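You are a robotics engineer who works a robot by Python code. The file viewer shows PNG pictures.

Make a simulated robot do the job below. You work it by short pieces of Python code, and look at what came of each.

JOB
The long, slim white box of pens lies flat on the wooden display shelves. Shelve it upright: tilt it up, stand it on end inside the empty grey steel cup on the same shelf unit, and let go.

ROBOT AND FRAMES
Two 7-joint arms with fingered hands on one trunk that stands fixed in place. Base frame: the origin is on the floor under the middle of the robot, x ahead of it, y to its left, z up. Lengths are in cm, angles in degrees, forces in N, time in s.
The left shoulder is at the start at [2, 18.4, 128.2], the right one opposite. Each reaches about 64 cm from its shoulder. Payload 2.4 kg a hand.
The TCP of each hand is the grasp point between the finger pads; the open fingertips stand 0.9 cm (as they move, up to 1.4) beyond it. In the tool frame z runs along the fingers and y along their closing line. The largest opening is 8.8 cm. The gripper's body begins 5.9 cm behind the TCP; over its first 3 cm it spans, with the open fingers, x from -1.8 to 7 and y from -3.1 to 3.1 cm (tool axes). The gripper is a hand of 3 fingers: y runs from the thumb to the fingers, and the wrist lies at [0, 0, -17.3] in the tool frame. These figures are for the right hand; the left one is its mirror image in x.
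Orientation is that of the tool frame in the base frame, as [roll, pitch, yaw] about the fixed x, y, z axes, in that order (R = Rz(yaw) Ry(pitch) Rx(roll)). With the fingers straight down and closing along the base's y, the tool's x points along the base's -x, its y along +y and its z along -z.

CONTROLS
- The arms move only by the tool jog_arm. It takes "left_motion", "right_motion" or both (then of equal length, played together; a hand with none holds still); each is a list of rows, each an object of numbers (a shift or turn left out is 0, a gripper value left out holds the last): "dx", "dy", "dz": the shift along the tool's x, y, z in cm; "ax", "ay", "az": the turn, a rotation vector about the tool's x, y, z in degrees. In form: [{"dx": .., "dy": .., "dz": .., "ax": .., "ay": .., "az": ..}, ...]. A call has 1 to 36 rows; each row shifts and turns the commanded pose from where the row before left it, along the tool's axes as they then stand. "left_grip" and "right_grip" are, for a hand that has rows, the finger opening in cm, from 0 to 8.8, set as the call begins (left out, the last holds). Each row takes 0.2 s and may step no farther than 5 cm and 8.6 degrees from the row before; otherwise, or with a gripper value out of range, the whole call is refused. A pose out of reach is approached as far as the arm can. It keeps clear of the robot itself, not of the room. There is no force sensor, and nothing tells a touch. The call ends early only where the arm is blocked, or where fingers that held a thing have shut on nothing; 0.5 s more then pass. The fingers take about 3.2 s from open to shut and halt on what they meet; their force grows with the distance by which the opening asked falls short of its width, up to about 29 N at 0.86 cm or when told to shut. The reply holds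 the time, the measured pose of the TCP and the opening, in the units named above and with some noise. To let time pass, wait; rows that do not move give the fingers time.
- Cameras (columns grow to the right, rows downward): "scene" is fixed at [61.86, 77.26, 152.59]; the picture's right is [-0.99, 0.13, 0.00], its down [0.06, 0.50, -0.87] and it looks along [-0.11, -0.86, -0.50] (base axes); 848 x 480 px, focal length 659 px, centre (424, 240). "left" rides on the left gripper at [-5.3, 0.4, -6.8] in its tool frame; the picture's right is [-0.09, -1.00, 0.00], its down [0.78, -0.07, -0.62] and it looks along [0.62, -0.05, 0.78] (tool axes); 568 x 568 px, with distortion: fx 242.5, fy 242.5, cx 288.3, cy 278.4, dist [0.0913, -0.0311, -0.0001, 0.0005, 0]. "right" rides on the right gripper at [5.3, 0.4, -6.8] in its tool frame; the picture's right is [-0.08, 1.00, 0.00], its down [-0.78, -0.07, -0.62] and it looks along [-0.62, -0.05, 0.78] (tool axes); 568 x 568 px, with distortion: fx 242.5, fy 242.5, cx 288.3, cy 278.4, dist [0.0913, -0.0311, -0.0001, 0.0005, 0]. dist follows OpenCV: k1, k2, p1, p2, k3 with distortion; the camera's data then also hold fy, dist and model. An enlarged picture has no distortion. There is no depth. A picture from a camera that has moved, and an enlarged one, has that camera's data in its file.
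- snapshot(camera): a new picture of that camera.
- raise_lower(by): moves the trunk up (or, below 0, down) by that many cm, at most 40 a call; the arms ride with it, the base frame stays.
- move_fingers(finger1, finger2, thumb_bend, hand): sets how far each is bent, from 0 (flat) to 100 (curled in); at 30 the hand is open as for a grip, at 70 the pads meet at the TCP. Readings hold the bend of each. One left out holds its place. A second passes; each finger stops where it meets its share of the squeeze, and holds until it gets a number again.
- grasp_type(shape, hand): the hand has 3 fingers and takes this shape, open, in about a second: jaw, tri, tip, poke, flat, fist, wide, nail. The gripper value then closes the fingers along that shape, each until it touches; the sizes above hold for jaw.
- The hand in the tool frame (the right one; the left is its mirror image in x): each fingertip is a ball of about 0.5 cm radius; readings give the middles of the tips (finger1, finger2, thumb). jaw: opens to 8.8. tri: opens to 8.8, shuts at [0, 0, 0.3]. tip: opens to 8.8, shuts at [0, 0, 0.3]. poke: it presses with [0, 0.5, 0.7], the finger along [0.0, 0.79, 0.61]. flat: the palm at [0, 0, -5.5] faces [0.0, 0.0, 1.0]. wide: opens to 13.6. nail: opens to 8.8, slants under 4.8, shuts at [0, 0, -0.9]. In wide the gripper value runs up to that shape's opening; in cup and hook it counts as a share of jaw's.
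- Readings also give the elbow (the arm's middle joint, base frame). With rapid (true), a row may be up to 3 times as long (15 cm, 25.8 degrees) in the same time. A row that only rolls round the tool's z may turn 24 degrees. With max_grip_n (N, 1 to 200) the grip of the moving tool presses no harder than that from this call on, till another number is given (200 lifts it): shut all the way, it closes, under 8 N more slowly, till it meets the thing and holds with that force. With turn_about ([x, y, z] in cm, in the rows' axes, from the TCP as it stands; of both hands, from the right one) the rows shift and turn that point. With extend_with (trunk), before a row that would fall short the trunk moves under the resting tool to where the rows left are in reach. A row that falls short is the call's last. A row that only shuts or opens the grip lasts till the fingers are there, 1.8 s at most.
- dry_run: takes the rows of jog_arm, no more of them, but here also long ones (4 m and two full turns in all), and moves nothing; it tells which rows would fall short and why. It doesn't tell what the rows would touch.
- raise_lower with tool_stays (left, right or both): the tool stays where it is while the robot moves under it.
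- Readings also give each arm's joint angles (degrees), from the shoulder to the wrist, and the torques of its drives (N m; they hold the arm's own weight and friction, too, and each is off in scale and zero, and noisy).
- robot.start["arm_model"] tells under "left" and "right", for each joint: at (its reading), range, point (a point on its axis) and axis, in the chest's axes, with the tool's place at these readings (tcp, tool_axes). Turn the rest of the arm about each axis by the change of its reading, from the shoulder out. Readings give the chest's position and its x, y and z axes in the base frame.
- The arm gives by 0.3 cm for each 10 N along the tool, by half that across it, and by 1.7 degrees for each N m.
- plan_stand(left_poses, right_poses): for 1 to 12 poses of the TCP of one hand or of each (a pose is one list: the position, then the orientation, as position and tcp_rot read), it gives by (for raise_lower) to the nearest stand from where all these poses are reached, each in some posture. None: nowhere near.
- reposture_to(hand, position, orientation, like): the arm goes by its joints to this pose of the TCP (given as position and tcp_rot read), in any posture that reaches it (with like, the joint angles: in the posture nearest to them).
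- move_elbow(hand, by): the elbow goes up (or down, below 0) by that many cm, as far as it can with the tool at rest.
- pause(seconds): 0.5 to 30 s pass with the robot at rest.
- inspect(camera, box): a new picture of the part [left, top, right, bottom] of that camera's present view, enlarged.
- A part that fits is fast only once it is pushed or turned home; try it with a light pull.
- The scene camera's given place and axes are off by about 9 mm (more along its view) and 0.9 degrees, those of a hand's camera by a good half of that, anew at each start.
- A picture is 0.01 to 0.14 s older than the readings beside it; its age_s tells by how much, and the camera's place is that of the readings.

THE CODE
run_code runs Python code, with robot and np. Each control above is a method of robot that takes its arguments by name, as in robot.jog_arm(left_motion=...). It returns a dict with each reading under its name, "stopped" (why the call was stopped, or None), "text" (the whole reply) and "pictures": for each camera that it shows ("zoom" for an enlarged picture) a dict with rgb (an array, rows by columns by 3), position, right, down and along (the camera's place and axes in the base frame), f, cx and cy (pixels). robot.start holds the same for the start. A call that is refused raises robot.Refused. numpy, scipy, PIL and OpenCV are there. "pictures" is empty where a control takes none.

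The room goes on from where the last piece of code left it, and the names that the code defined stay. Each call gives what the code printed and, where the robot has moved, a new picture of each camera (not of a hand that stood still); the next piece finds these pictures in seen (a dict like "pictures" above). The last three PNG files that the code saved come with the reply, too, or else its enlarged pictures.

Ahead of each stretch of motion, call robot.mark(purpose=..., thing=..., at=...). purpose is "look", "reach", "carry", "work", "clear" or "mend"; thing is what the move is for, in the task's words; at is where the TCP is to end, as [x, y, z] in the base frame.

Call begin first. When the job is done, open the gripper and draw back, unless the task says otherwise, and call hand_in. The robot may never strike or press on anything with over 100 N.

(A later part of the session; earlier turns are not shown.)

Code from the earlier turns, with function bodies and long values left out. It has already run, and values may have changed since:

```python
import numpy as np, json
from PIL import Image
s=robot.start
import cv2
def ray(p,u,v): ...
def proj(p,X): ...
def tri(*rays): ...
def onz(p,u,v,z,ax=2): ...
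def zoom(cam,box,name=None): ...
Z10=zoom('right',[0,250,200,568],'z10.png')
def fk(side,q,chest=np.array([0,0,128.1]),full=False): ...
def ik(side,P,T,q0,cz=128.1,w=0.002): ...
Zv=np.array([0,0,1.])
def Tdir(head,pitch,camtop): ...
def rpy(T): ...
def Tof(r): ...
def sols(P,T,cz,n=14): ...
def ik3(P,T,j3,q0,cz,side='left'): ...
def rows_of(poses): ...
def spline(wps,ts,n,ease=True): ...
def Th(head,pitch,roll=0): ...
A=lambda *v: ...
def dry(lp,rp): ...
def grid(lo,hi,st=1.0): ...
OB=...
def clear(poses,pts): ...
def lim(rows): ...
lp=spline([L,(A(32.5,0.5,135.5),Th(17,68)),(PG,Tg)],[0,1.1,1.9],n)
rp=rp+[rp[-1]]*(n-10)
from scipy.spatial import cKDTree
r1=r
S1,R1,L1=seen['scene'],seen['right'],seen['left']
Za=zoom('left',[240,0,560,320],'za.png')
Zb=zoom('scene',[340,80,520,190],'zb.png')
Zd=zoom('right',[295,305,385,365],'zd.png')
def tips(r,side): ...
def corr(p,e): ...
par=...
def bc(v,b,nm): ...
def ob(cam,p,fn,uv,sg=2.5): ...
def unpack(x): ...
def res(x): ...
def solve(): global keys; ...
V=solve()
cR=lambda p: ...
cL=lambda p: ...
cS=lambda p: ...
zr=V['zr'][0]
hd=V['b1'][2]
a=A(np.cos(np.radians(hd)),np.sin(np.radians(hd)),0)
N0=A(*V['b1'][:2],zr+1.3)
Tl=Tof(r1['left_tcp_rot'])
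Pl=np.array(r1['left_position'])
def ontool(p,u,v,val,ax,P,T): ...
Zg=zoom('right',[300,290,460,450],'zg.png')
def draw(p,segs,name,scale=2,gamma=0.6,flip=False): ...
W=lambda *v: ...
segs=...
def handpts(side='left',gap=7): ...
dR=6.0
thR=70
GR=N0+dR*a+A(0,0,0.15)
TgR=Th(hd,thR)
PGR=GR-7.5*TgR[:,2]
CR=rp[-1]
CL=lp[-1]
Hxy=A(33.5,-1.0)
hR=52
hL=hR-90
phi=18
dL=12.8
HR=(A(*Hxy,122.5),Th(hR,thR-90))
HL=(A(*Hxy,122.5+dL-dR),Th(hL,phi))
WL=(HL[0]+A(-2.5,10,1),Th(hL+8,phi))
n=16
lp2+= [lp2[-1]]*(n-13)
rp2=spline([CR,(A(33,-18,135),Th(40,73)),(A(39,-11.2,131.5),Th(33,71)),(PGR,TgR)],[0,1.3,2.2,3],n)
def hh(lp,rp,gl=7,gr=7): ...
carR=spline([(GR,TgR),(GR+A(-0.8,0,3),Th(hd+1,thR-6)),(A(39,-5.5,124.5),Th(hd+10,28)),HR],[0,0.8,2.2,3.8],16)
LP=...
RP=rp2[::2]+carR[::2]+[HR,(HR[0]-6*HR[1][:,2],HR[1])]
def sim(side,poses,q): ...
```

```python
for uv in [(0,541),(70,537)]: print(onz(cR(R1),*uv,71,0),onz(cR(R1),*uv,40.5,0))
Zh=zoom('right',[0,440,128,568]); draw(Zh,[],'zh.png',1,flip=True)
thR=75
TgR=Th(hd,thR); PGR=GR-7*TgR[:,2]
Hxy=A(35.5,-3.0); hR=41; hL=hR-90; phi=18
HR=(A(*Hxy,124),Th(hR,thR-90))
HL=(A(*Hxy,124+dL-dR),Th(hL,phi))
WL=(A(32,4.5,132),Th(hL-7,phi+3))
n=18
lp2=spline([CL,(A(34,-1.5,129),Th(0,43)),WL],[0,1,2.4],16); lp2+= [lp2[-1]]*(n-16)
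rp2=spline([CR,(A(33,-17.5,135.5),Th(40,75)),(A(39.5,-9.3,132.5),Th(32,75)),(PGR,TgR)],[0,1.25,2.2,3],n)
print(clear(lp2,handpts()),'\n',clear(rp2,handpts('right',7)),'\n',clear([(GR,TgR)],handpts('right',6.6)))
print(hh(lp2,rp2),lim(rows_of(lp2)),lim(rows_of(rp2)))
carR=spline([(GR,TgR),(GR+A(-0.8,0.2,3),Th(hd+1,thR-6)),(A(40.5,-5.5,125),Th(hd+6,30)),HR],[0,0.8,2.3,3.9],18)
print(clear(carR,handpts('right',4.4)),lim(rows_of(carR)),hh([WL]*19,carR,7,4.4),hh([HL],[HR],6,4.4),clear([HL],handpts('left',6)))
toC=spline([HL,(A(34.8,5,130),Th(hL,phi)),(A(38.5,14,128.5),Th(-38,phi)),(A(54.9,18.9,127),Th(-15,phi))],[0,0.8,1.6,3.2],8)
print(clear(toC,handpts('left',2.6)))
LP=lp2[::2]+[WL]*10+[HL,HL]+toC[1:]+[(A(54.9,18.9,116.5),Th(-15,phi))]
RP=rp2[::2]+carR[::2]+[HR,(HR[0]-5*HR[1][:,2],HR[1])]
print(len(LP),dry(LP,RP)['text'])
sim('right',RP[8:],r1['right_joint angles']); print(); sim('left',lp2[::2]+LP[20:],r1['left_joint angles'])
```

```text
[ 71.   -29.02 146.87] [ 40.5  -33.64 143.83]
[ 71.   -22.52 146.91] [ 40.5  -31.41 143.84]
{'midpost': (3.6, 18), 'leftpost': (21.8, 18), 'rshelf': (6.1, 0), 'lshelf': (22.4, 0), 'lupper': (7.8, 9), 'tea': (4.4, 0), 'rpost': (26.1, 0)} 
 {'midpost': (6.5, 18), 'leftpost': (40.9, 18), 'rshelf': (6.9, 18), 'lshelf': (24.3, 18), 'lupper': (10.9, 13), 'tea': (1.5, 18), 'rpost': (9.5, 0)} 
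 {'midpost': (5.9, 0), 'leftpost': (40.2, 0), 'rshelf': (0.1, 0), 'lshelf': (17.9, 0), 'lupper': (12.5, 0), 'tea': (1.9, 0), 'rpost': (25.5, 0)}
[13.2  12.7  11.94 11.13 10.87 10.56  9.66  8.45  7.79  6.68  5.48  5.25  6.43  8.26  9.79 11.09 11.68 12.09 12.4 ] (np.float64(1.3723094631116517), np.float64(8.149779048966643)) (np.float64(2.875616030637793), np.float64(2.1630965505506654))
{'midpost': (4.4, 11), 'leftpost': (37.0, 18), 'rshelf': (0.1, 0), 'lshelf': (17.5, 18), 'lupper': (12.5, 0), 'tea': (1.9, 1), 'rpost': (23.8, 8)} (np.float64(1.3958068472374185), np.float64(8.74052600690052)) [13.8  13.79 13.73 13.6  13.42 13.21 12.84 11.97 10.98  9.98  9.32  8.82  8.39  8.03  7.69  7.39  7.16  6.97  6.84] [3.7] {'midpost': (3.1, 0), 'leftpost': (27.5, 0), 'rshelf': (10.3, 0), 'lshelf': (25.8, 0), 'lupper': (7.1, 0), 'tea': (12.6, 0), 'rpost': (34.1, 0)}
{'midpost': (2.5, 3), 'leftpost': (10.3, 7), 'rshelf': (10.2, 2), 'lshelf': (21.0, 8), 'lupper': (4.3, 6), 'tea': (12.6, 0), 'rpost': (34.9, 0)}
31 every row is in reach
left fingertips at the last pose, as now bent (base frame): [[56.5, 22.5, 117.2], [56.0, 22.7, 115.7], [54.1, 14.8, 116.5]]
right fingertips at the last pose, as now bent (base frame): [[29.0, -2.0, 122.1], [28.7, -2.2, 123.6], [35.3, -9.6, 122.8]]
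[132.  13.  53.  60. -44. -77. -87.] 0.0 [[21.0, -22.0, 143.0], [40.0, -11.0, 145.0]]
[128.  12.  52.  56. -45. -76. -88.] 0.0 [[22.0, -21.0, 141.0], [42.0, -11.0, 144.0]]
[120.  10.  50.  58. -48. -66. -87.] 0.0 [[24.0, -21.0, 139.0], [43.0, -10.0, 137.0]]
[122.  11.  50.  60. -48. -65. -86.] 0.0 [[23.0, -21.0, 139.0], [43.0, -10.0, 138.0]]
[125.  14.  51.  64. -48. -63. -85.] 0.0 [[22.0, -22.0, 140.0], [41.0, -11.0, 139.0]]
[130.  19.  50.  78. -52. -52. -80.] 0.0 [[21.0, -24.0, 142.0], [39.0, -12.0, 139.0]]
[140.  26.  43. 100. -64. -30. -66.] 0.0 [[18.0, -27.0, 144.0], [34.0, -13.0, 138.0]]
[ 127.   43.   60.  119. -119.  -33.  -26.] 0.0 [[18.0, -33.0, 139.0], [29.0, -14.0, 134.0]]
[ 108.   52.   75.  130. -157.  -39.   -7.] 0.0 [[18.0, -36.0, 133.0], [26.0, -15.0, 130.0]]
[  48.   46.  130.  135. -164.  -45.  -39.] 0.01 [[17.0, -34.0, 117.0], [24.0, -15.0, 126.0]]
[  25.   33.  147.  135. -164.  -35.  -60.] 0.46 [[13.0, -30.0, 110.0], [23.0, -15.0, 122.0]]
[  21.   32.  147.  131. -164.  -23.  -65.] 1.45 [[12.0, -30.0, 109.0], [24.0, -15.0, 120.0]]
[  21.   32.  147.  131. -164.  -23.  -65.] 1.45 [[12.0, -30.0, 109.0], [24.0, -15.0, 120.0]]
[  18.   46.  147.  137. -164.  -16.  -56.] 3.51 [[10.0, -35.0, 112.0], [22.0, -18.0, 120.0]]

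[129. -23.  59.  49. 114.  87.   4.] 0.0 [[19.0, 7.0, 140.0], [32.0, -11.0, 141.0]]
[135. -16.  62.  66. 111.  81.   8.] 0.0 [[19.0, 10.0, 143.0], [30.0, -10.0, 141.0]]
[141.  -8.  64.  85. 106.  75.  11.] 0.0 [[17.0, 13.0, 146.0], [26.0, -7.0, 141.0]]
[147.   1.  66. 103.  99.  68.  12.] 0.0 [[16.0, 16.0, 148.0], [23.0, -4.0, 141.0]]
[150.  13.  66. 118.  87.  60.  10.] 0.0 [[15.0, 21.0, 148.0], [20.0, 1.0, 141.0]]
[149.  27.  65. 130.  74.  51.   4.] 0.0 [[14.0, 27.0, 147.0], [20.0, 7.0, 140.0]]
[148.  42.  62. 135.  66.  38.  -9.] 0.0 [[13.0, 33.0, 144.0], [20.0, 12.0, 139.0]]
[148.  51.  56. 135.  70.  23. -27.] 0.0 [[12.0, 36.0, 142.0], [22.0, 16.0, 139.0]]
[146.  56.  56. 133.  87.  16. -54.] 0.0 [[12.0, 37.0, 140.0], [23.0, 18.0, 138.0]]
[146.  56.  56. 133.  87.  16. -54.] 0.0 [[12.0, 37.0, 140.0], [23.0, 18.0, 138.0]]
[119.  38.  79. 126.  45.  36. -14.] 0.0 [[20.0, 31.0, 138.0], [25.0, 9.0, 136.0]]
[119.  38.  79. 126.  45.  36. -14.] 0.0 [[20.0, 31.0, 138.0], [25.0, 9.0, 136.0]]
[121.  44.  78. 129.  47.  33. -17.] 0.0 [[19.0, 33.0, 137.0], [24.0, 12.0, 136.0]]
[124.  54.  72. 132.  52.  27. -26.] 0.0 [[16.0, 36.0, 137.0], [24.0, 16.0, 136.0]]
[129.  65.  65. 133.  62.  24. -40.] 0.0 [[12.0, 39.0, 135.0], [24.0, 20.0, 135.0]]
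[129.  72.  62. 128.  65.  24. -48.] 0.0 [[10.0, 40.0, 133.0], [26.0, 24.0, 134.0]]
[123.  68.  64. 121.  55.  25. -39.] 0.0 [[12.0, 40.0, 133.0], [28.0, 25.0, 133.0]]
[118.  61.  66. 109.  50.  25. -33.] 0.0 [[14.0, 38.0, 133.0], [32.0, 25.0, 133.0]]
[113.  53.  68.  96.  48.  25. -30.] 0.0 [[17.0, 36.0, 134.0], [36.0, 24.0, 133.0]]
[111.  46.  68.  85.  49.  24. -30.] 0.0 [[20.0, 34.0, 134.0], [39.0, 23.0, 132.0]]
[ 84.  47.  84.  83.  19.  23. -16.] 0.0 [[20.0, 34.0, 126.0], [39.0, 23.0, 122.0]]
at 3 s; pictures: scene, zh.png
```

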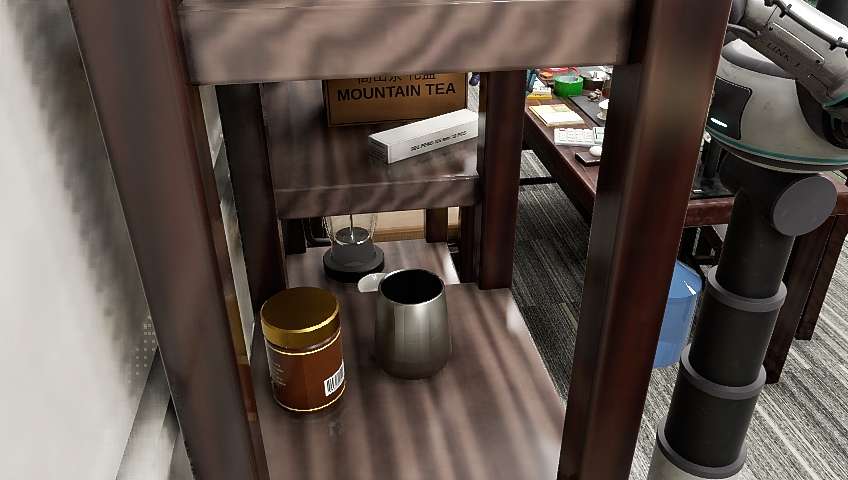

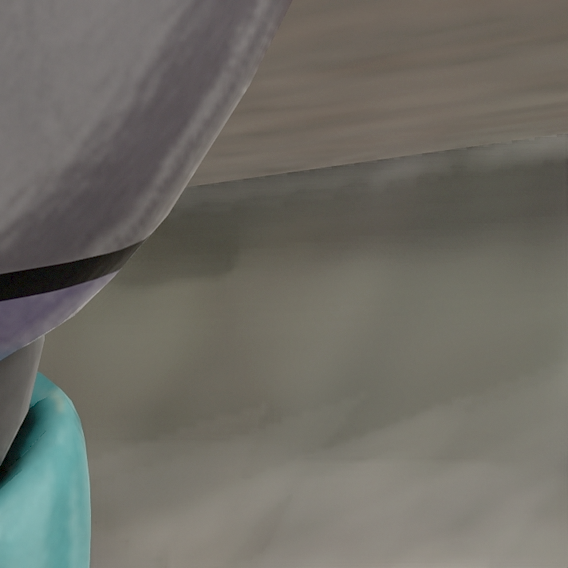

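```python
OB['rupper']=([40.3,-41,146.3],[72,5,151])
def simq(side,poses,q,show=2):
    q=np.array(q,float)
    for i,(P,T) in enumerate(poses):
        q,e=ik(side,P,T,q,128.05)
        if show and (i%show==0 or i==len(poses)-1): print(q.round(0),round(e,2),fk(side,q,full=True)[2][[3,5]].round(0).tolist())
    return q
print(simq('right',rp,s['right_joint angles'],0),r1['right_joint angles'])
print(simq('left',lp,s['left_joint angles'],0),r1['left_joint angles'])
thR=68
TgR=Th(hd,thR); PGR=GR-2.3*a+A(0,0,3.8)
n=19
WL=(A(32.5,5,132),Th(-52,22))
lp2=spline([CL,(A(34,-1.0,129),Th(0,43)),WL],[0,1,2.4],15); lp2+= [lp2[-1]]*(n-15)
rp2=spline([CR,(A(31.5,-18.5,130),Th(42,70)),(A(37,-10.4,125.8),Th(33,67)),(PGR,TgR)],[0,1.35,2.35,3.2],n)
print(clear(lp2,handpts()),'\n',clear(rp2,handpts('right',6.8)),'\n',clear([(GR,TgR)],handpts('right',6.8)))
print(hh(lp2,rp2),lim(rows_of(lp2)),lim(rows_of(rp2)))
qg=simq('right',rp2+[(GR,TgR)],r1['right_joint angles'],5)
for hR in (48,55):
    HR=(A(35.5,-3,124),Th(hR,thR-90))
    carR=spline([(GR,TgR),(GR+A(-0.8,0.6,3),Th(hd+3,thR-6)),(A(42,-4.5,125),Th(hR-7,27)),HR],[0,0.8,2.3,3.9],20)
    print(hR,clear(carR,handpts('right',4.4)));simq('right',carR,qg)
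```

```text
[ 167.63   54.71   39.45   80.34  -47.67 -104.2  -124.57] [163.2, 57.7, 47.9, 80.8, -51.2, -107.2, -121.5]
[128.63 -23.    59.37  48.89 113.64  87.18   4.11] [128.8, -23.4, 58.5, 48.6, 114.4, 86.7, 4.0]
{'midpost': (3.2, 19), 'leftpost': (22.4, 19), 'rshelf': (6.1, 0), 'lshelf': (22.4, 0), 'lupper': (7.5, 8), 'tea': (4.4, 0), 'rpost': (26.1, 0), 'rupper': (6.7, 0)} 
 {'midpost': (6.8, 18), 'leftpost': (41.2, 18), 'rshelf': (3.7, 19), 'lshelf': (21.6, 19), 'lupper': (14.2, 19), 'tea': (0.9, 17), 'rpost': (9.6, 0), 'rupper': (2.5, 17)} 
 {'midpost': (5.8, 0), 'leftpost': (40.1, 0), 'rshelf': (0.0, 0), 'lshelf': (17.8, 0), 'lupper': (13.7, 0), 'tea': (1.9, 0), 'rpost': (25.0, 0), 'rupper': (6.4, 0)}
[13.2  13.   12.86 12.73 13.09 12.65 11.79 11.37 10.6   9.27  8.08  7.3   7.16  7.82  9.   10.21 10.98 11.76 12.46 13.07] (np.float64(1.5132650490273403), np.float64(8.117147415697417)) (np.float64(2.5908903193701907), np.float64(2.3610978805781078))
[ 163.   57.   48.   80.  -51. -107. -122.] 0.0 [[8.0, -38.0, 142.0], [26.0, -34.0, 153.0]]
[ 162.   58.   48.   98.  -50.  -92. -104.] 0.0 [[8.0, -38.0, 141.0], [26.0, -28.0, 150.0]]
[154.  45.  48. 110. -52. -66. -80.] 0.0 [[12.0, -34.0, 144.0], [28.0, -19.0, 144.0]]
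[140.  27.  49.  95. -54. -56. -73.] 0.0 [[18.0, -28.0, 144.0], [34.0, -13.0, 141.0]]
[122.  16.  50.  69. -53. -56. -81.] 0.0 [[23.0, -23.0, 139.0], [41.0, -11.0, 136.0]]
48 {'midpost': (3.4, 13), 'leftpost': (37.1, 19), 'rshelf': (0.0, 0), 'lshelf': (16.7, 20), 'lupper': (13.7, 0), 'tea': (1.9, 1), 'rpost': (23.2, 12), 'rupper': (3.9, 6)}
[122.  16.  50.  69. -53. -56. -81.] 0.0 [[23.0, -23.0, 139.0], [41.0, -11.0, 136.0]]
[124.  17.  51.  71. -53. -55. -82.] 0.0 [[22.0, -23.0, 140.0], [41.0, -11.0, 137.0]]
[126.  18.  51.  73. -53. -54. -82.] 0.0 [[22.0, -24.0, 141.0], [40.0, -12.0, 138.0]]
[129.  21.  51.  80. -56. -48. -80.] 0.0 [[21.0, -25.0, 141.0], [39.0, -12.0, 138.0]]
[133.  26.  49.  92. -62. -35. -73.] 0.0 [[19.0, -27.0, 142.0], [36.0, -13.0, 138.0]]
[145.  22.  32. 107. -72.  -6. -58.] 0.0 [[17.0, -26.0, 145.0], [32.0, -14.0, 135.0]]
[151.   9.  15. 119. -47.  31. -75.] 0.0 [[16.0, -22.0, 148.0], [30.0, -15.0, 132.0]]
[145.  11.  14. 126. -42.  55. -88.] 0.0 [[17.0, -22.0, 146.0], [27.0, -16.0, 127.0]]
[136.  13.  15. 129. -44.  74. -97.] 0.0 [[20.0, -23.0, 143.0], [26.0, -16.0, 123.0]]
[ 127.   14.   17.  128.  -49.   88. -104.] 0.0 [[22.0, -24.0, 140.0], [25.0, -15.0, 120.0]]
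[ 121.   14.   18.  127.  -54.   97. -107.] 0.0 [[23.0, -23.0, 138.0], [25.0, -15.0, 118.0]]
55 {'midpost': (3.6, 12), 'leftpost': (37.4, 19), 'rshelf': (0.0, 0), 'lshelf': (16.8, 20), 'lupper': (13.7, 0), 'tea': (1.9, 1), 'rpost': (21.0, 13), 'rupper': (3.9, 6)}
[122.  16.  50.  69. -53. -56. -81.] 0.0 [[23.0, -23.0, 139.0], [41.0, -11.0, 136.0]]
[124.  17.  51.  71. -53. -55. -81.] 0.0 [[22.0, -23.0, 140.0], [41.0, -11.0, 137.0]]
[126.  18.  51.  73. -53. -54. -81.] 0.0 [[22.0, -24.0, 141.0], [40.0, -12.0, 138.0]]
[129.  22.  52.  80. -55. -48. -80.] 0.0 [[21.0, -25.0, 141.0], [39.0, -12.0, 138.0]]
[131.  27.  51.  91. -60. -36. -78.] 0.0 [[20.0, -28.0, 142.0], [36.0, -13.0, 138.0]]
[135.  33.  46. 104. -71. -17. -72.] 0.0 [[18.0, -30.0, 142.0], [33.0, -15.0, 135.0]]
[ 117.   47.   65.  115. -121.  -17.  -41.] 0.0 [[18.0, -34.0, 135.0], [31.0, -16.0, 132.0]]
[  87.   55.   92.  121. -153.  -17.  -28.] 0.0 [[18.0, -36.0, 127.0], [29.0, -17.0, 127.0]]
[  53.   51.  122.  124. -164.  -14.  -36.] 0.0 [[16.0, -36.0, 119.0], [28.0, -17.0, 123.0]]
[  33.   43.  136.  124. -164.   -6.  -49.] 0.0 [[14.0, -34.0, 114.0], [27.0, -17.0, 120.0]]
[  25.   39.  140.  123. -164.    1.  -56.] 0.0 [[12.0, -32.0, 111.0], [26.0, -16.0, 118.0]]
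at 3 s; pictures: none, as the robot has not moved
```

```python
PGR=GR+A(-1.8,-0.5,3.8)
rp2=spline([CR,(A(31.5,-18.5,130),Th(42,70)),(A(37,-9.8,125.6),Th(32,67)),(PGR,TgR)],[0,1.35,2.38,3.2],n)
c=clear(rp2,handpts('right',6.8)); print(c,hh(lp2,rp2).min(),lim(rows_of(rp2)))
d=dry(lp2+[lp2[-1]],rp2+[(GR,TgR)]); print(d['text'])
assert c['tea'][0]>1.3 and c['rupper'][0]>2 and 'every row' in d['text']
robot.mark(purpose='reach',thing='white box of pens',at=[float(v) for v in PGR])
r2=robot.jog_arm(left_motion=rows_of(lp2),right_motion=rows_of(rp2),right_grip=6.9,left_grip=6.0)
print(r2['text']); CL=lp2[-1]; CR=rp2[-1]
```

```text
{'midpost': (6.1, 19), 'leftpost': (40.5, 19), 'rshelf': (3.7, 19), 'lshelf': (21.3, 19), 'lupper': (13.5, 19), 'tea': (1.5, 17), 'rpost': (9.6, 0), 'rupper': (2.5, 17)} 6.764756960506879 (np.float64(2.6599215748920053), np.float64(2.566860224093408))
every row is in reach
left fingertips at the last pose, as now bent (base frame): [[36.1, 6.9, 132.7], [35.7, 7.4, 131.2], [29.5, 2.2, 131.9]]
right fingertips at the last pose, as now bent (base frame): [[43.9, -3.9, 119.5], [45.2, -3.2, 120.1], [49.5, -12.1, 119.9]]
time: 7.6
left_position: [32.64, 4.85, 131.99]
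left_tcp_rot: [-179.3, 67.9, 128.5]
left_finger_gap: 5.98
left_shape: jaw
left_bend: [43.0, 43.0, 43.0]
left_fingertips: [[-0.84, 3.5, 0.3], [0.76, 3.52, 0.3], [-0.08, -3.61, 0.29]]
left_joint angles: [155.1, 50.8, 45.4, 133.1, 76.7, 12.5, -38.2]
left_joint torques: [3.72, -2.56, 2.12, -1.42, -0.08, -0.21, 0.05]
left_elbow: [10.56, 35.99, 142.22]
right_position: [45.02, -8.37, 123.97]
right_tcp_rot: [179.6, 22.0, -149.6]
right_finger_gap: 6.73
right_shape: jaw
right_bend: [39.0, 39.0, 40.0]
right_fingertips: [[0.81, 3.9, 0.39], [-0.82, 3.8, 0.4], [-0.01, -3.95, 0.28]]
right_joint angles: [126.9, 20.4, 55.7, 74.3, -55.7, -61.6, -78.2]
right_joint torques: [7.99, 0.25, 2.38, -1.03, -0.03, 0.21, 0.06]
right_elbow: [21.33, -24.73, 140.92]
left joints allow a turn about the tool's z of: [290.0, -220.0]
right joints allow a turn about the tool's z of: [300.0, -100.0]
trunk travel left (down, up): [-49.5, 33.5]
chest position: [0.01, -0.06, 128.04]
chest axes: [[1.0, 0.0, -0.0003], [0.0, 1.0, -0.0001], [0.0003, 0.0001, 1.0]]
at 8 s; pictures: scene, right, left
```

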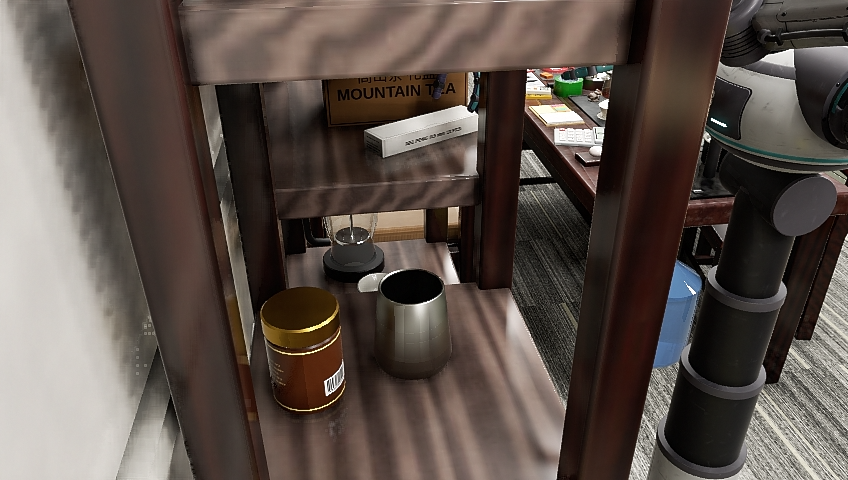

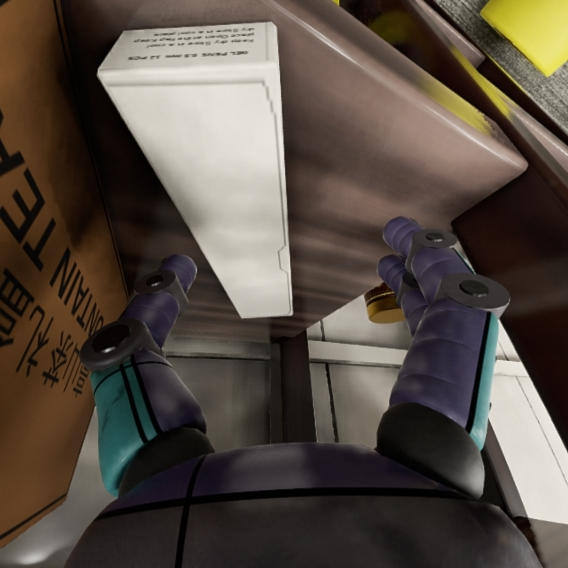

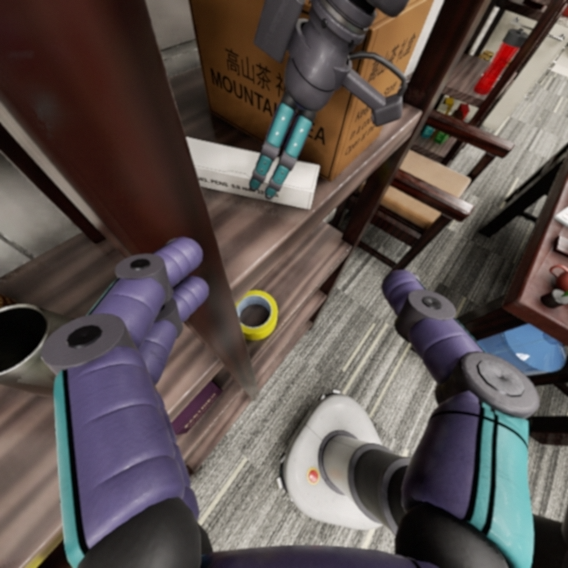

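```python
S2,R2,L2=seen['scene'],seen['right'],seen['left']
names=['NLT','NRT','FRT','FLT','NLB','NRB','FRB','FLB']
E=[(0,1),(1,2),(2,3),(3,0),(4,5),(5,6),(6,7),(7,4),(0,4),(1,5),(2,6),(3,7)]
def boxsegs(C,c=(255,0,0)): return [(C[i],C[j],c) for i,j in E]
C=[bc(V,'b1',k) for k in names]
Zi=zoom('scene',[340,60,520,190]); Zj=zoom('right',[70,10,430,370]); Zk=zoom('left',[170,90,350,270])
draw(cS(Zi),boxsegs(C),'a.png',1,1);draw(cR(Zj),boxsegs(C),'b.png',1,1);draw(cL(Zk),boxsegs(C),'c.png',1,1)
Zl=zoom('left',[0,280,120,400])
```

```text
at 8 s; pictures: a.png, b.png, c.png
```

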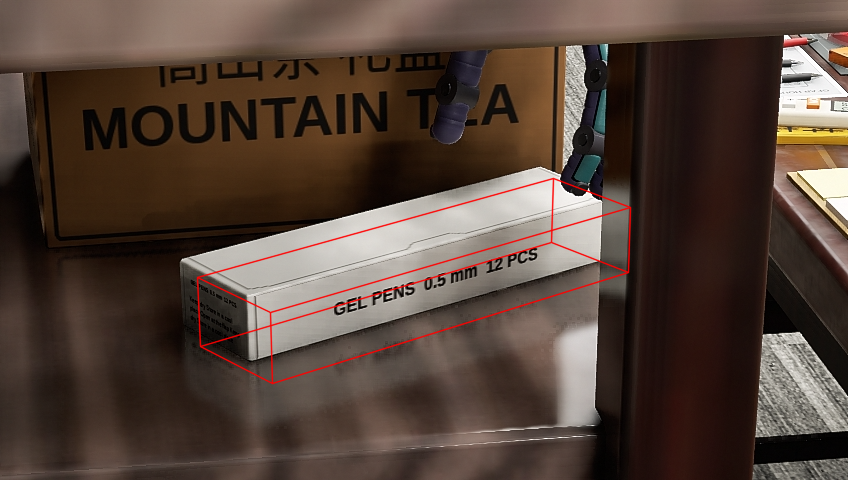

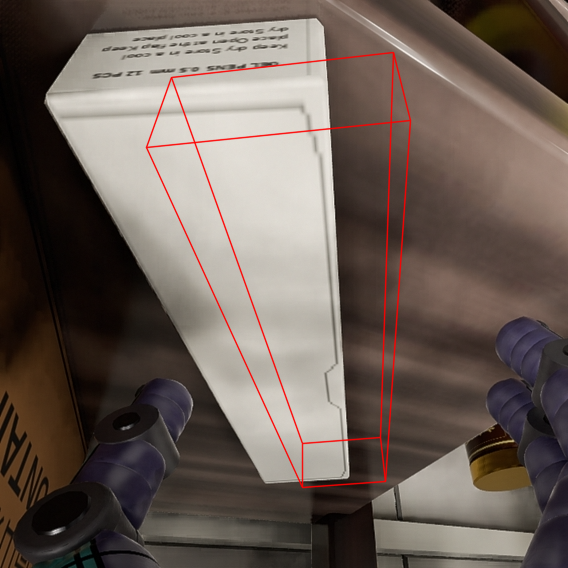

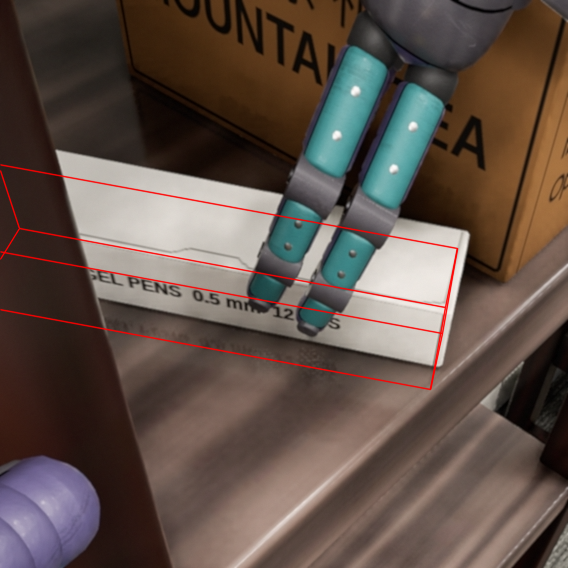

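```python
par.update(V); par['b2']=V['b1']+A(0.3,-1.5,0)
for cam,p,b,d in [('scene',Zi,'b2',{'FRT':(180,259),'FLT':(253,293),'FLB':(255,361),'NRT':(541,166)}),
   ('right',Zj,'b2',{'NRB':(88,33),'NLB':(323,17),'NRT':(43,98),'FRT':(264,483),'FLT':(349,479)}),('left',Zk,'b2',{'NRT':(470,231),'NLB':(442,367)})]:
    for nm,uv in d.items(): ob(cam,p,lambda v,b=b,nm=nm:bc(v,b,nm),uv,2.5 if cam=='scene' else 5)
tr=tips(r2,'right')
ob('scene',Zi,lambda v:tr[2],(447,130),4)
V=solve()
robot.pause(seconds=0.5)
Zi2=zoom('scene',[340,60,520,190]); Zj2=zoom('right',[70,10,430,370]); Zk2=zoom('left',[200,0,440,240])
C=[bc(V,'b2',k) for k in names]; print(np.array(C))
draw(cS(Zi2),boxsegs(C),'a.png',1,1);draw(cR(Zj2),boxsegs(C),'b.png',1,1);draw(cL(Zk2),boxsegs(C),'c.png',2,.8)
```

```text
scene [0.2  0.39 0.72 0.3  0.65 0.96] +- [0.36 0.31 0.6  0.2  0.24 0.24]
right [-0.16  0.52 -0.16  0.06  0.38  0.15] +- [0.12 0.11 0.12 0.18 0.16 0.21]
left [-0.25 -0.23  0.47 -0.08  0.08 -0.1 ] +- [0.08 0.07 0.1  0.23 0.28 0.24]
dim [16.68  4.38  2.59] +- [0.11 0.04 0.04]
zr [118.66] +- [0.08]
b0 [40.96 -5.58 33.04] +- [0.07 0.07 0.32]
b1 [ 41.79 -10.98  30.24] +- [0.05 0.07 0.27]
tea [ 41.85 -15.96 132.01] +- [0.08 0.1  0.1 ]
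rc [40.46  2.56] +- [0.08 0.09]
lc [ 40.8    7.73 103.7 ] +- [0.17 0.29 0.41]
cup [ 54.85  18.77 112.75   3.25] +- [0.13 0.19 0.12 0.03]
b2 [ 41.97 -12.39  28.49] +- [0.08 0.11 0.41]
rms 0.5140962878092977 [-0.3 -0.  -0.3  1.1 -0.  -0.8 -0.7  0.8  0.2  0.1  0.5 -1.2 -0.6 -0.7  0.5 -0.6 -0.1 -0.  -0.   0.2 -0.4 -0.8  0.4 -0.3 -0.5  0.5  0.7 -0.4  0.2
  0.7 -0.3  0.5 -0.3  0.3  0.4  0.5 -0.6 -0.1  0.3  0.2  0.2 -0.2  0.7 -0.8  0.2  0.6 -0.8  0.4 -0.2 -0.2  0.   0.1 -0.   0.2 -0.   0.1 -0.3 -0.1
 -0.2  0.2 -0.3 -0.5  0.1 -0.1  0.5  1.1  0.3  0.3  0.7 -0.3 -0.3 -0.3  1.1 -0.1 -0.9  0.4 -0.5  1.   0.3  0.3 -0.2  0.1  0.3  0.  -0.4  0.4  0.2
  0.1  0.2 -0.   1.1 -0.2  0.7  0.   0.6  0.4 -0.3 -0.1  0.  -0.7  0.3 -0.4 -0.3 -0.   0.2  0.2 -0.  -0.6  0.4 -0.2 -0.1  0.1  0.2  0.2  0.1  0.3
  0.  -0.   0.3 -0.1  0.4  0.4  0.7  0.7  0.5  1.1  1.6 -0.8 -0.8  0.9 -0.2  0.2 -0.3 -0.5  1.7 -0.3  0.2  1.1  0.4]
[[ 40.93 -10.46 121.25]
 [ 43.02 -14.31 121.25]
 [ 57.68  -6.36 121.25]
 [ 55.59  -2.51 121.25]
 [ 40.93 -10.46 118.66]
 [ 43.02 -14.31 118.66]
 [ 57.68  -6.36 118.66]
 [ 55.59  -2.51 118.66]]
at 8 s; pictures: scene, a.png, b.png, c.png
```

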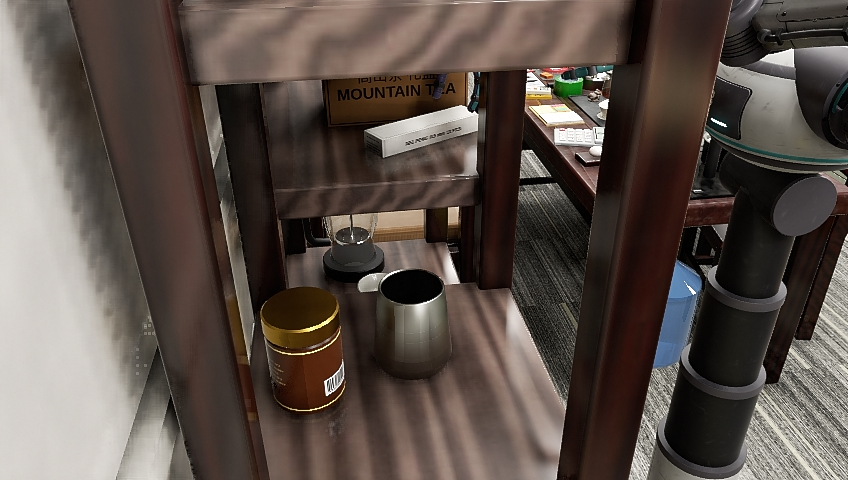

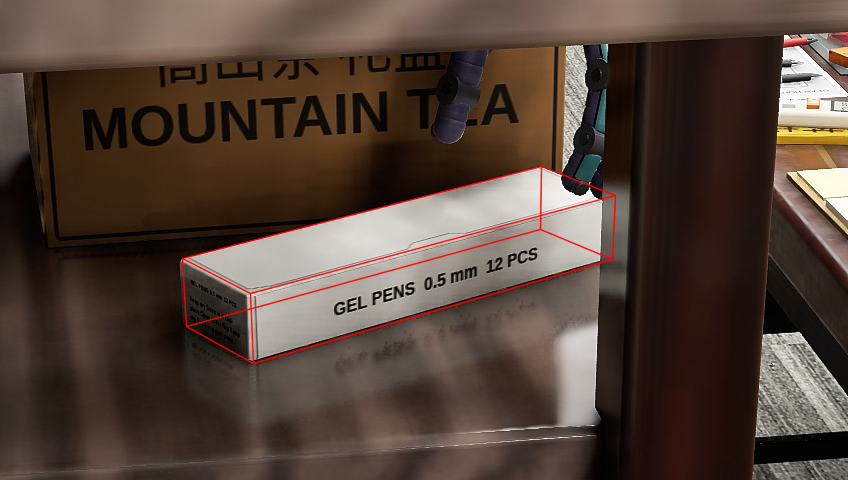

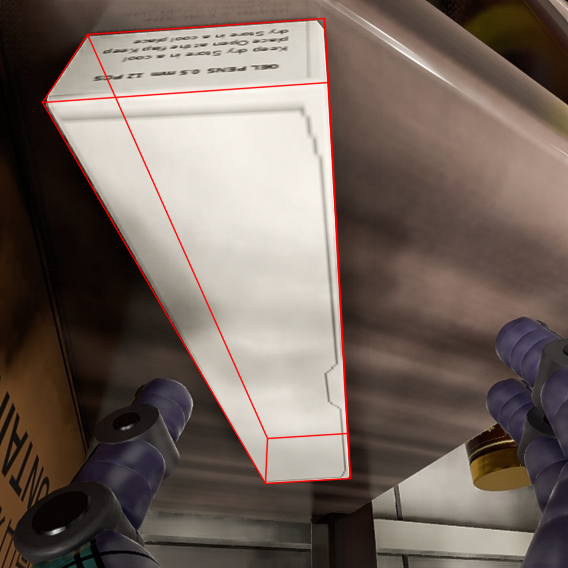

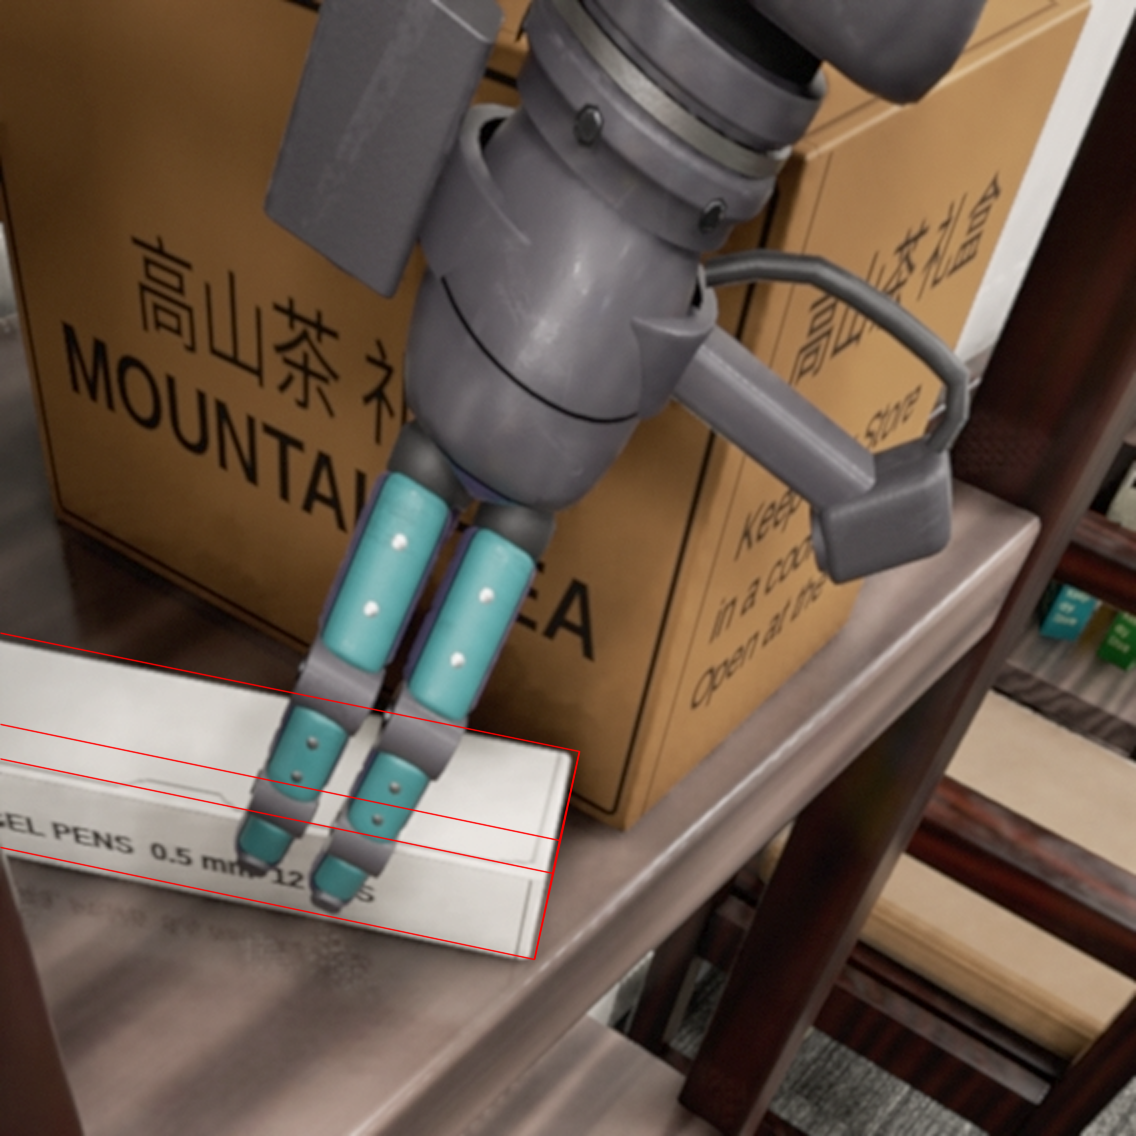

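```python
def handpts(side='left',gap=7):
    w=gap/2+1.2
    rear=grid([-3.0,-3.0,-20],[3.0,3.0,-9],0.75); rear=rear[np.hypot(rear[:,0],rear[:,1])<3.2]
    p=np.vstack([grid([-1.6,gap/2,-6],[1.6,w,0.9],.6),grid([-1,-w,-6],[1,-gap/2,0.9],.6),grid([-1.8,-3.1,-9],[1.8,3.1,-5.5]),grid([0,-1.4,-9.5],[7,1.8,-5.9]),grid([-4.2,-1,-10],[0,1,-5.5]),rear])
    if side=='left': p[:,0]*=-1
    return p
zr=V['zr'][0]; hd=V['b2'][2]; a=A(np.cos(np.radians(hd)),np.sin(np.radians(hd)),0); N0=A(*V['b2'][:2],zr+1.3)
dR=6.8; thR=70
GR=N0+dR*a+A(0,0,0.33); TgR=Th(hd,thR)
rp3=spline([CR,(GR-0.9*a+A(0,0,2.4),TgR),(GR,TgR)],[0,1,2],6)
c=clear(rp3,handpts('right',6.8)); print(GR,c)
assert c['tea'][0]>=1.0
robot.mark(purpose='reach',thing='white box of pens',at=[float(v) for v in GR])
r3=robot.jog_arm(right_motion=rows_of(rp3)); CR=rp3[-1]
print(r3['stopped'],r3['right_position'],r3['right_tcp_rot'],r3['right_bend'])
assert r3['stopped'] is None and np.linalg.norm(np.array(r3['right_position'])-GR)<0.4
r3=robot.jog_arm(right_motion=[{'dx':0}],right_grip=0,max_grip_n=20)
print(r3['text'])
```

```text
[ 47.95  -9.14 120.29] {'midpost': (6.2, 0), 'leftpost': (40.6, 0), 'rshelf': (0.2, 6), 'lshelf': (18.6, 6), 'lupper': (13.6, 0), 'tea': (0.7, 3), 'rpost': (24.2, 3), 'rupper': (2.7, 0)}
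Traceback (most recent call last):
  File "code22", line 13, in <module>
    assert c['tea'][0]>=1.0
           ^^^^^^^^^^^^^^^^
AssertionError
at 8 s; pictures: none, as the robot has not moved
```

```python
def handpts(side='left',gap=7):
    rear=grid([-3.0,-3.0,-20],[3.0,3.0,-9],0.75); rear=rear[np.hypot(rear[:,0],rear[:,1])<3.2]
    f=grid([-1.6,0,-6],[1.6,1.3,0.9],.6); f[:,1]+=np.interp(f[:,2],[-6,-4,1],[1.8,max(gap/2,2.3),gap/2])
    t=f*A(0.6,-1,1)
    p=np.vstack([f,t,grid([-1.8,-3.1,-9],[1.8,3.1,-5.5]),grid([0,-1.4,-9.5],[7,1.8,-5.9]),grid([-4.2,-1,-10],[0,1,-5.5]),rear])
    if side=='left': p[:,0]*=-1
    return p
dR=7.0; thR=72
GR=N0+dR*a+A(0,0,0.33); TgR=Th(hd,thR)
rp3=spline([CR,(GR-0.4*a+A(0,0,2.3),Th(hd,71.5)),(GR,TgR)],[0,1.2,2.1],7)
c=clear(rp3,handpts('right',6.8)); print(GR,c)
assert c['tea'][0]>=1.0
robot.mark(purpose='reach',thing='white box of pens',at=[float(v) for v in GR])
r3=robot.jog_arm(right_motion=rows_of(rp3)); CR=rp3[-1]
print(r3['stopped'],r3['right_position'],r3['right_tcp_rot'],r3['right_bend'])
assert r3['stopped'] is None and np.linalg.norm(np.array(r3['right_position'])-GR)<0.4
r3=robot.jog_arm(right_motion=[{'dx':0}],right_grip=0,max_grip_n=20)
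print(r3['text'])
```

```text
[ 48.13  -9.05 120.29] {'midpost': (6.1, 0), 'leftpost': (40.5, 0), 'rshelf': (0.2, 7), 'lshelf': (18.5, 7), 'lupper': (13.6, 0), 'tea': (1.4, 6), 'rpost': (24.6, 2), 'rupper': (2.7, 0)}
None [48.06, -8.94, 120.31] [179.8, 18.2, -151.7] [39.0, 39.0, 40.0]
time: 12.1
left_position: [32.64, 4.84, 131.99]
left_tcp_rot: [-179.3, 67.9, 128.5]
left_finger_gap: 5.98
left_shape: jaw
left_bend: [43.0, 43.0, 43.0]
left_fingertips: [[-0.84, 3.5, 0.3], [0.76, 3.52, 0.3], [-0.08, -3.61, 0.29]]
left_joint angles: [155.1, 50.8, 45.4, 133.1, 76.7, 12.5, -38.2]
left_joint torques: [3.8, -2.24, 2.12, -1.44, -0.08, -0.2, 0.04]
left_elbow: [10.56, 35.99, 142.22]
right_position: [48.06, -8.93, 120.31]
right_tcp_rot: [179.7, 18.2, -151.7]
right_finger_gap: 3.78
right_shape: jaw
right_bend: [54.0, 54.0, 50.0]
right_fingertips: [[0.82, 2.34, 0.27], [-0.77, 2.26, 0.31], [0.02, -2.68, 0.16]]
right_joint angles: [117.8, 13.7, 54.4, 58.3, -53.8, -64.7, -84.4]
right_joint torques: [8.79, 0.35, 2.24, -1.38, 0.03, 0.11, -0.01]
right_elbow: [23.42, -21.9, 137.77]
right joints allow a turn about the tool's z of: [300.0, -90.0]
trunk travel left (down, up): [-49.5, 33.5]
chest position: [0.01, -0.06, 128.04]
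chest axes: [[1.0, 0.0, -0.0003], [0.0, 1.0, 0.0], [0.0003, 0.0, 1.0]]
at 12 s; pictures: scene, right
```

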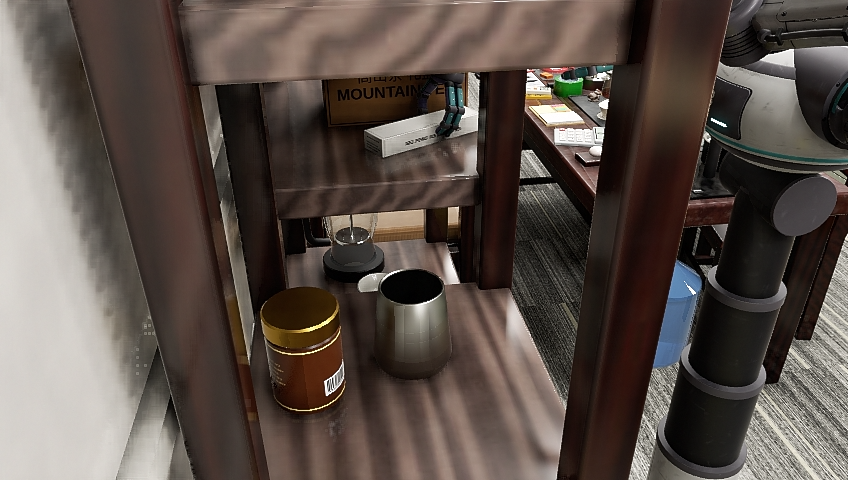

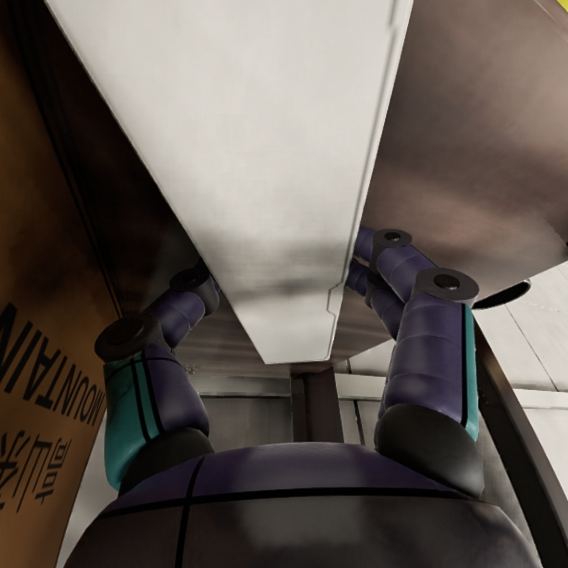

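```python
nv=np.cross(Zv,a); Lx,Wd,Ht=V['dim']
Bw=np.stack([a,nv,Zv],1)
boxloc=grid([0,-Wd/2,-Ht/2],[Lx,Wd/2,Ht/2],0.6)
boxR=((boxloc@Bw.T+N0)-GR)@TgR
for hR,hm in ((44,34),(44,38),(48,38)):
    HR=(A(35.2,-3,124),Th(hR,thR-90))
    carR=spline([CR,(GR+A(-0.6,1.0,2.8),Th(hd+0.5,thR-5)),(A(42,-5.8,125.3),Th(hm,30)),HR],[0,0.85,2.4,4],22)
    print(hR,clear(carR[3:],handpts('right',4.4)),'\n',clear(carR[3:],boxR),lim(rows_of(carR)))
    print([clear([p],boxR)['rshelf'][0] for p in carR])
    tL=cKDTree(handpts('left',6)@CL[1].T+CL[0]); print(np.array([tL.query(np.vstack([boxR,handpts('right',4.4)])@T.T+P)[0].min() for P,T in carR]).min())
    simq('right',carR,r3['right_joint angles'])
    print(robot.dry_run(right_motion=rows_of(carR+[(HR[0]-4*HR[1][:,2],HR[1])]))['text'])
```

```text
44 {'midpost': (4.3, 12), 'leftpost': (37.1, 19), 'rshelf': (1.5, 0), 'lshelf': (17.3, 19), 'lupper': (13.4, 3), 'tea': (1.8, 0), 'rpost': (24.2, 8), 'rupper': (3.5, 4)} 
 {'midpost': (1.9, 12), 'leftpost': (36.3, 11), 'rshelf': (0.7, 11), 'lshelf': (15.3, 19), 'lupper': (9.0, 14), 'tea': (1.7, 0), 'rpost': (26.0, 0), 'rupper': (11.9, 14)} (np.float64(1.1274519432820682), np.float64(7.097758259832287))
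[0.0, 0.3, 0.6, 1.1, 1.5, 1.9, 2.2, 2.3, 2.2, 2.1, 1.8, 1.5, 1.1, 0.8, 0.7, 0.8, 0.9, 1.1, 1.4, 1.7, 2.0, 2.2, 2.4]
4.568877597773721
[118.  13.  54.  57. -54. -65. -85.] 0.0 [[24.0, -22.0, 138.0], [43.0, -12.0, 137.0]]
[119.  14.  55.  58. -54. -65. -85.] 0.0 [[24.0, -22.0, 138.0], [43.0, -12.0, 137.0]]
[120.  14.  55.  60. -54. -65. -84.] 0.0 [[23.0, -22.0, 139.0], [43.0, -11.0, 138.0]]
[123.  16.  55.  65. -55. -61. -81.] 0.0 [[23.0, -23.0, 140.0], [42.0, -11.0, 139.0]]
[128.  21.  54.  78. -59. -51. -74.] 0.0 [[21.0, -25.0, 141.0], [39.0, -12.0, 139.0]]
[135.  27.  49.  96. -71. -35. -61.] 0.0 [[19.0, -27.0, 143.0], [35.0, -13.0, 138.0]]
[ 135.   36.   51.  112. -110.  -27.  -28.] 0.0 [[18.0, -31.0, 141.0], [31.0, -14.0, 135.0]]
[ 119.   47.   65.  124. -147.  -35.   -8.] 0.0 [[18.0, -34.0, 136.0], [28.0, -15.0, 132.0]]
[  80.   53.  100.  131. -164.  -41.  -18.] 0.01 [[18.0, -36.0, 126.0], [26.0, -15.0, 128.0]]
[  36.   40.  140.  134. -164.  -38.  -49.] 0.0 [[15.0, -32.0, 114.0], [24.0, -15.0, 124.0]]
[  24.   33.  147.  133. -164.  -26.  -61.] 0.41 [[12.0, -30.0, 110.0], [24.0, -15.0, 121.0]]
[  19.   32.  147.  130. -164.  -16.  -66.] 0.94 [[11.0, -30.0, 109.0], [24.0, -15.0, 119.0]]
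every row is in reach
right fingertips at the last pose, as now bent (base frame): [[31.2, -3.5, 122.2], [30.8, -3.9, 123.7], [34.4, -7.4, 122.9]]
44 {'midpost': (4.4, 12), 'leftpost': (37.1, 19), 'rshelf': (1.5, 0), 'lshelf': (17.3, 19), 'lupper': (13.4, 3), 'tea': (1.8, 0), 'rpost': (23.2, 9), 'rupper': (3.5, 4)} 
 {'midpost': (1.6, 11), 'leftpost': (36.0, 11), 'rshelf': (0.5, 11), 'lshelf': (15.3, 19), 'lupper': (9.0, 15), 'tea': (1.8, 0), 'rpost': (26.1, 0), 'rupper': (12.0, 15)} (np.float64(1.1274519432820678), np.float64(7.127451827243996))
[0.0, 0.3, 0.6, 1.1, 1.5, 1.9, 2.2, 2.3, 2.2, 2.1, 1.8, 1.5, 1.0, 0.6, 0.5, 0.6, 0.8, 1.0, 1.3, 1.7, 1.9, 2.2, 2.4]
4.5688775977737155
[118.  13.  54.  57. -54. -65. -85.] 0.0 [[24.0, -22.0, 138.0], [43.0, -12.0, 137.0]]
[119.  14.  55.  58. -54. -65. -85.] 0.0 [[24.0, -22.0, 138.0], [43.0, -12.0, 137.0]]
[120.  14.  55.  60. -54. -65. -83.] 0.0 [[23.0, -22.0, 139.0], [43.0, -11.0, 138.0]]
[123.  16.  55.  65. -55. -61. -81.] 0.0 [[23.0, -23.0, 140.0], [42.0, -11.0, 139.0]]
[127.  22.  55.  78. -59. -51. -76.] 0.0 [[21.0, -25.0, 141.0], [39.0, -12.0, 139.0]]
[133.  28.  51.  95. -69. -36. -66.] 0.0 [[19.0, -28.0, 142.0], [35.0, -13.0, 138.0]]
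[ 134.   37.   50.  111. -103.  -24.  -38.] 0.0 [[18.0, -31.0, 141.0], [31.0, -15.0, 135.0]]
[ 116.   49.   68.  123. -142.  -30.  -16.] 0.0 [[18.0, -35.0, 135.0], [28.0, -16.0, 132.0]]
[  84.   55.   96.  130. -164.  -35.  -16.] 0.0 [[18.0, -36.0, 127.0], [26.0, -16.0, 128.0]]
[  38.   43.  137.  133. -164.  -35.  -47.] 0.0 [[15.0, -33.0, 115.0], [25.0, -16.0, 124.0]]
[  23.   34.  147.  133. -164.  -26.  -61.] 0.24 [[12.0, -30.0, 110.0], [24.0, -15.0, 121.0]]
[  19.   32.  147.  130. -164.  -16.  -66.] 0.94 [[11.0, -30.0, 109.0], [24.0, -15.0, 119.0]]
every row is in reach
right fingertips at the last pose, as now bent (base frame): [[31.2, -3.5, 122.2], [30.8, -3.9, 123.7], [34.4, -7.4, 122.9]]
48 {'midpost': (4.4, 11), 'leftpost': (37.2, 19), 'rshelf': (1.5, 0), 'lshelf': (17.4, 19), 'lupper': (13.4, 3), 'tea': (1.8, 0), 'rpost': (23.3, 10), 'rupper': (3.5, 4)} 
 {'midpost': (1.5, 11), 'leftpost': (35.9, 11), 'rshelf': (0.5, 11), 'lshelf': (15.4, 19), 'lupper': (9.0, 15), 'tea': (1.7, 0), 'rpost': (26.0, 0), 'rupper': (12.0, 15)} (np.float64(1.1274519432820682), np.float64(7.1719429494188685))
[0.0, 0.3, 0.6, 1.1, 1.5, 1.9, 2.2, 2.3, 2.2, 2.1, 1.8, 1.5, 1.0, 0.6, 0.5, 0.5, 0.8, 1.0, 1.3, 1.6, 1.9, 2.2, 2.4]
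4.513674658078688
[118.  13.  54.  57. -54. -65. -85.] 0.0 [[24.0, -22.0, 138.0], [43.0, -12.0, 137.0]]
[119.  14.  55.  58. -54. -65. -85.] 0.0 [[24.0, -22.0, 138.0], [43.0, -12.0, 137.0]]
[120.  14.  55.  60. -54. -65. -83.] 0.0 [[23.0, -22.0, 139.0], [43.0, -11.0, 138.0]]
[123.  16.  55.  65. -55. -61. -81.] 0.0 [[23.0, -23.0, 140.0], [42.0, -11.0, 139.0]]
[127.  21.  54.  78. -59. -51. -76.] 0.0 [[21.0, -25.0, 141.0], [39.0, -12.0, 139.0]]
[133.  28.  51.  95. -69. -35. -65.] 0.0 [[19.0, -28.0, 142.0], [35.0, -13.0, 138.0]]
[ 134.   37.   50.  111. -104.  -24.  -37.] 0.0 [[18.0, -31.0, 141.0], [31.0, -15.0, 135.0]]
[ 116.   49.   67.  122. -142.  -29.  -17.] 0.0 [[18.0, -35.0, 135.0], [28.0, -16.0, 132.0]]
[  86.   55.   93.  129. -164.  -32.  -15.] 0.0 [[18.0, -37.0, 127.0], [26.0, -16.0, 128.0]]
[  43.   47.  133.  132. -164.  -30.  -42.] 0.0 [[15.0, -35.0, 116.0], [25.0, -16.0, 124.0]]
[  26.   38.  144.  131. -164.  -21.  -56.] 0.0 [[13.0, -32.0, 111.0], [25.0, -16.0, 121.0]]
[  20.   34.  146.  130. -164.  -13.  -63.] 0.0 [[11.0, -31.0, 109.0], [24.0, -15.0, 119.0]]
every row is in reach
right fingertips at the last pose, as now bent (base frame): [[31.2, -3.8, 122.2], [30.9, -4.2, 123.7], [34.7, -7.4, 122.9]]
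at 12 s; pictures: scene
```

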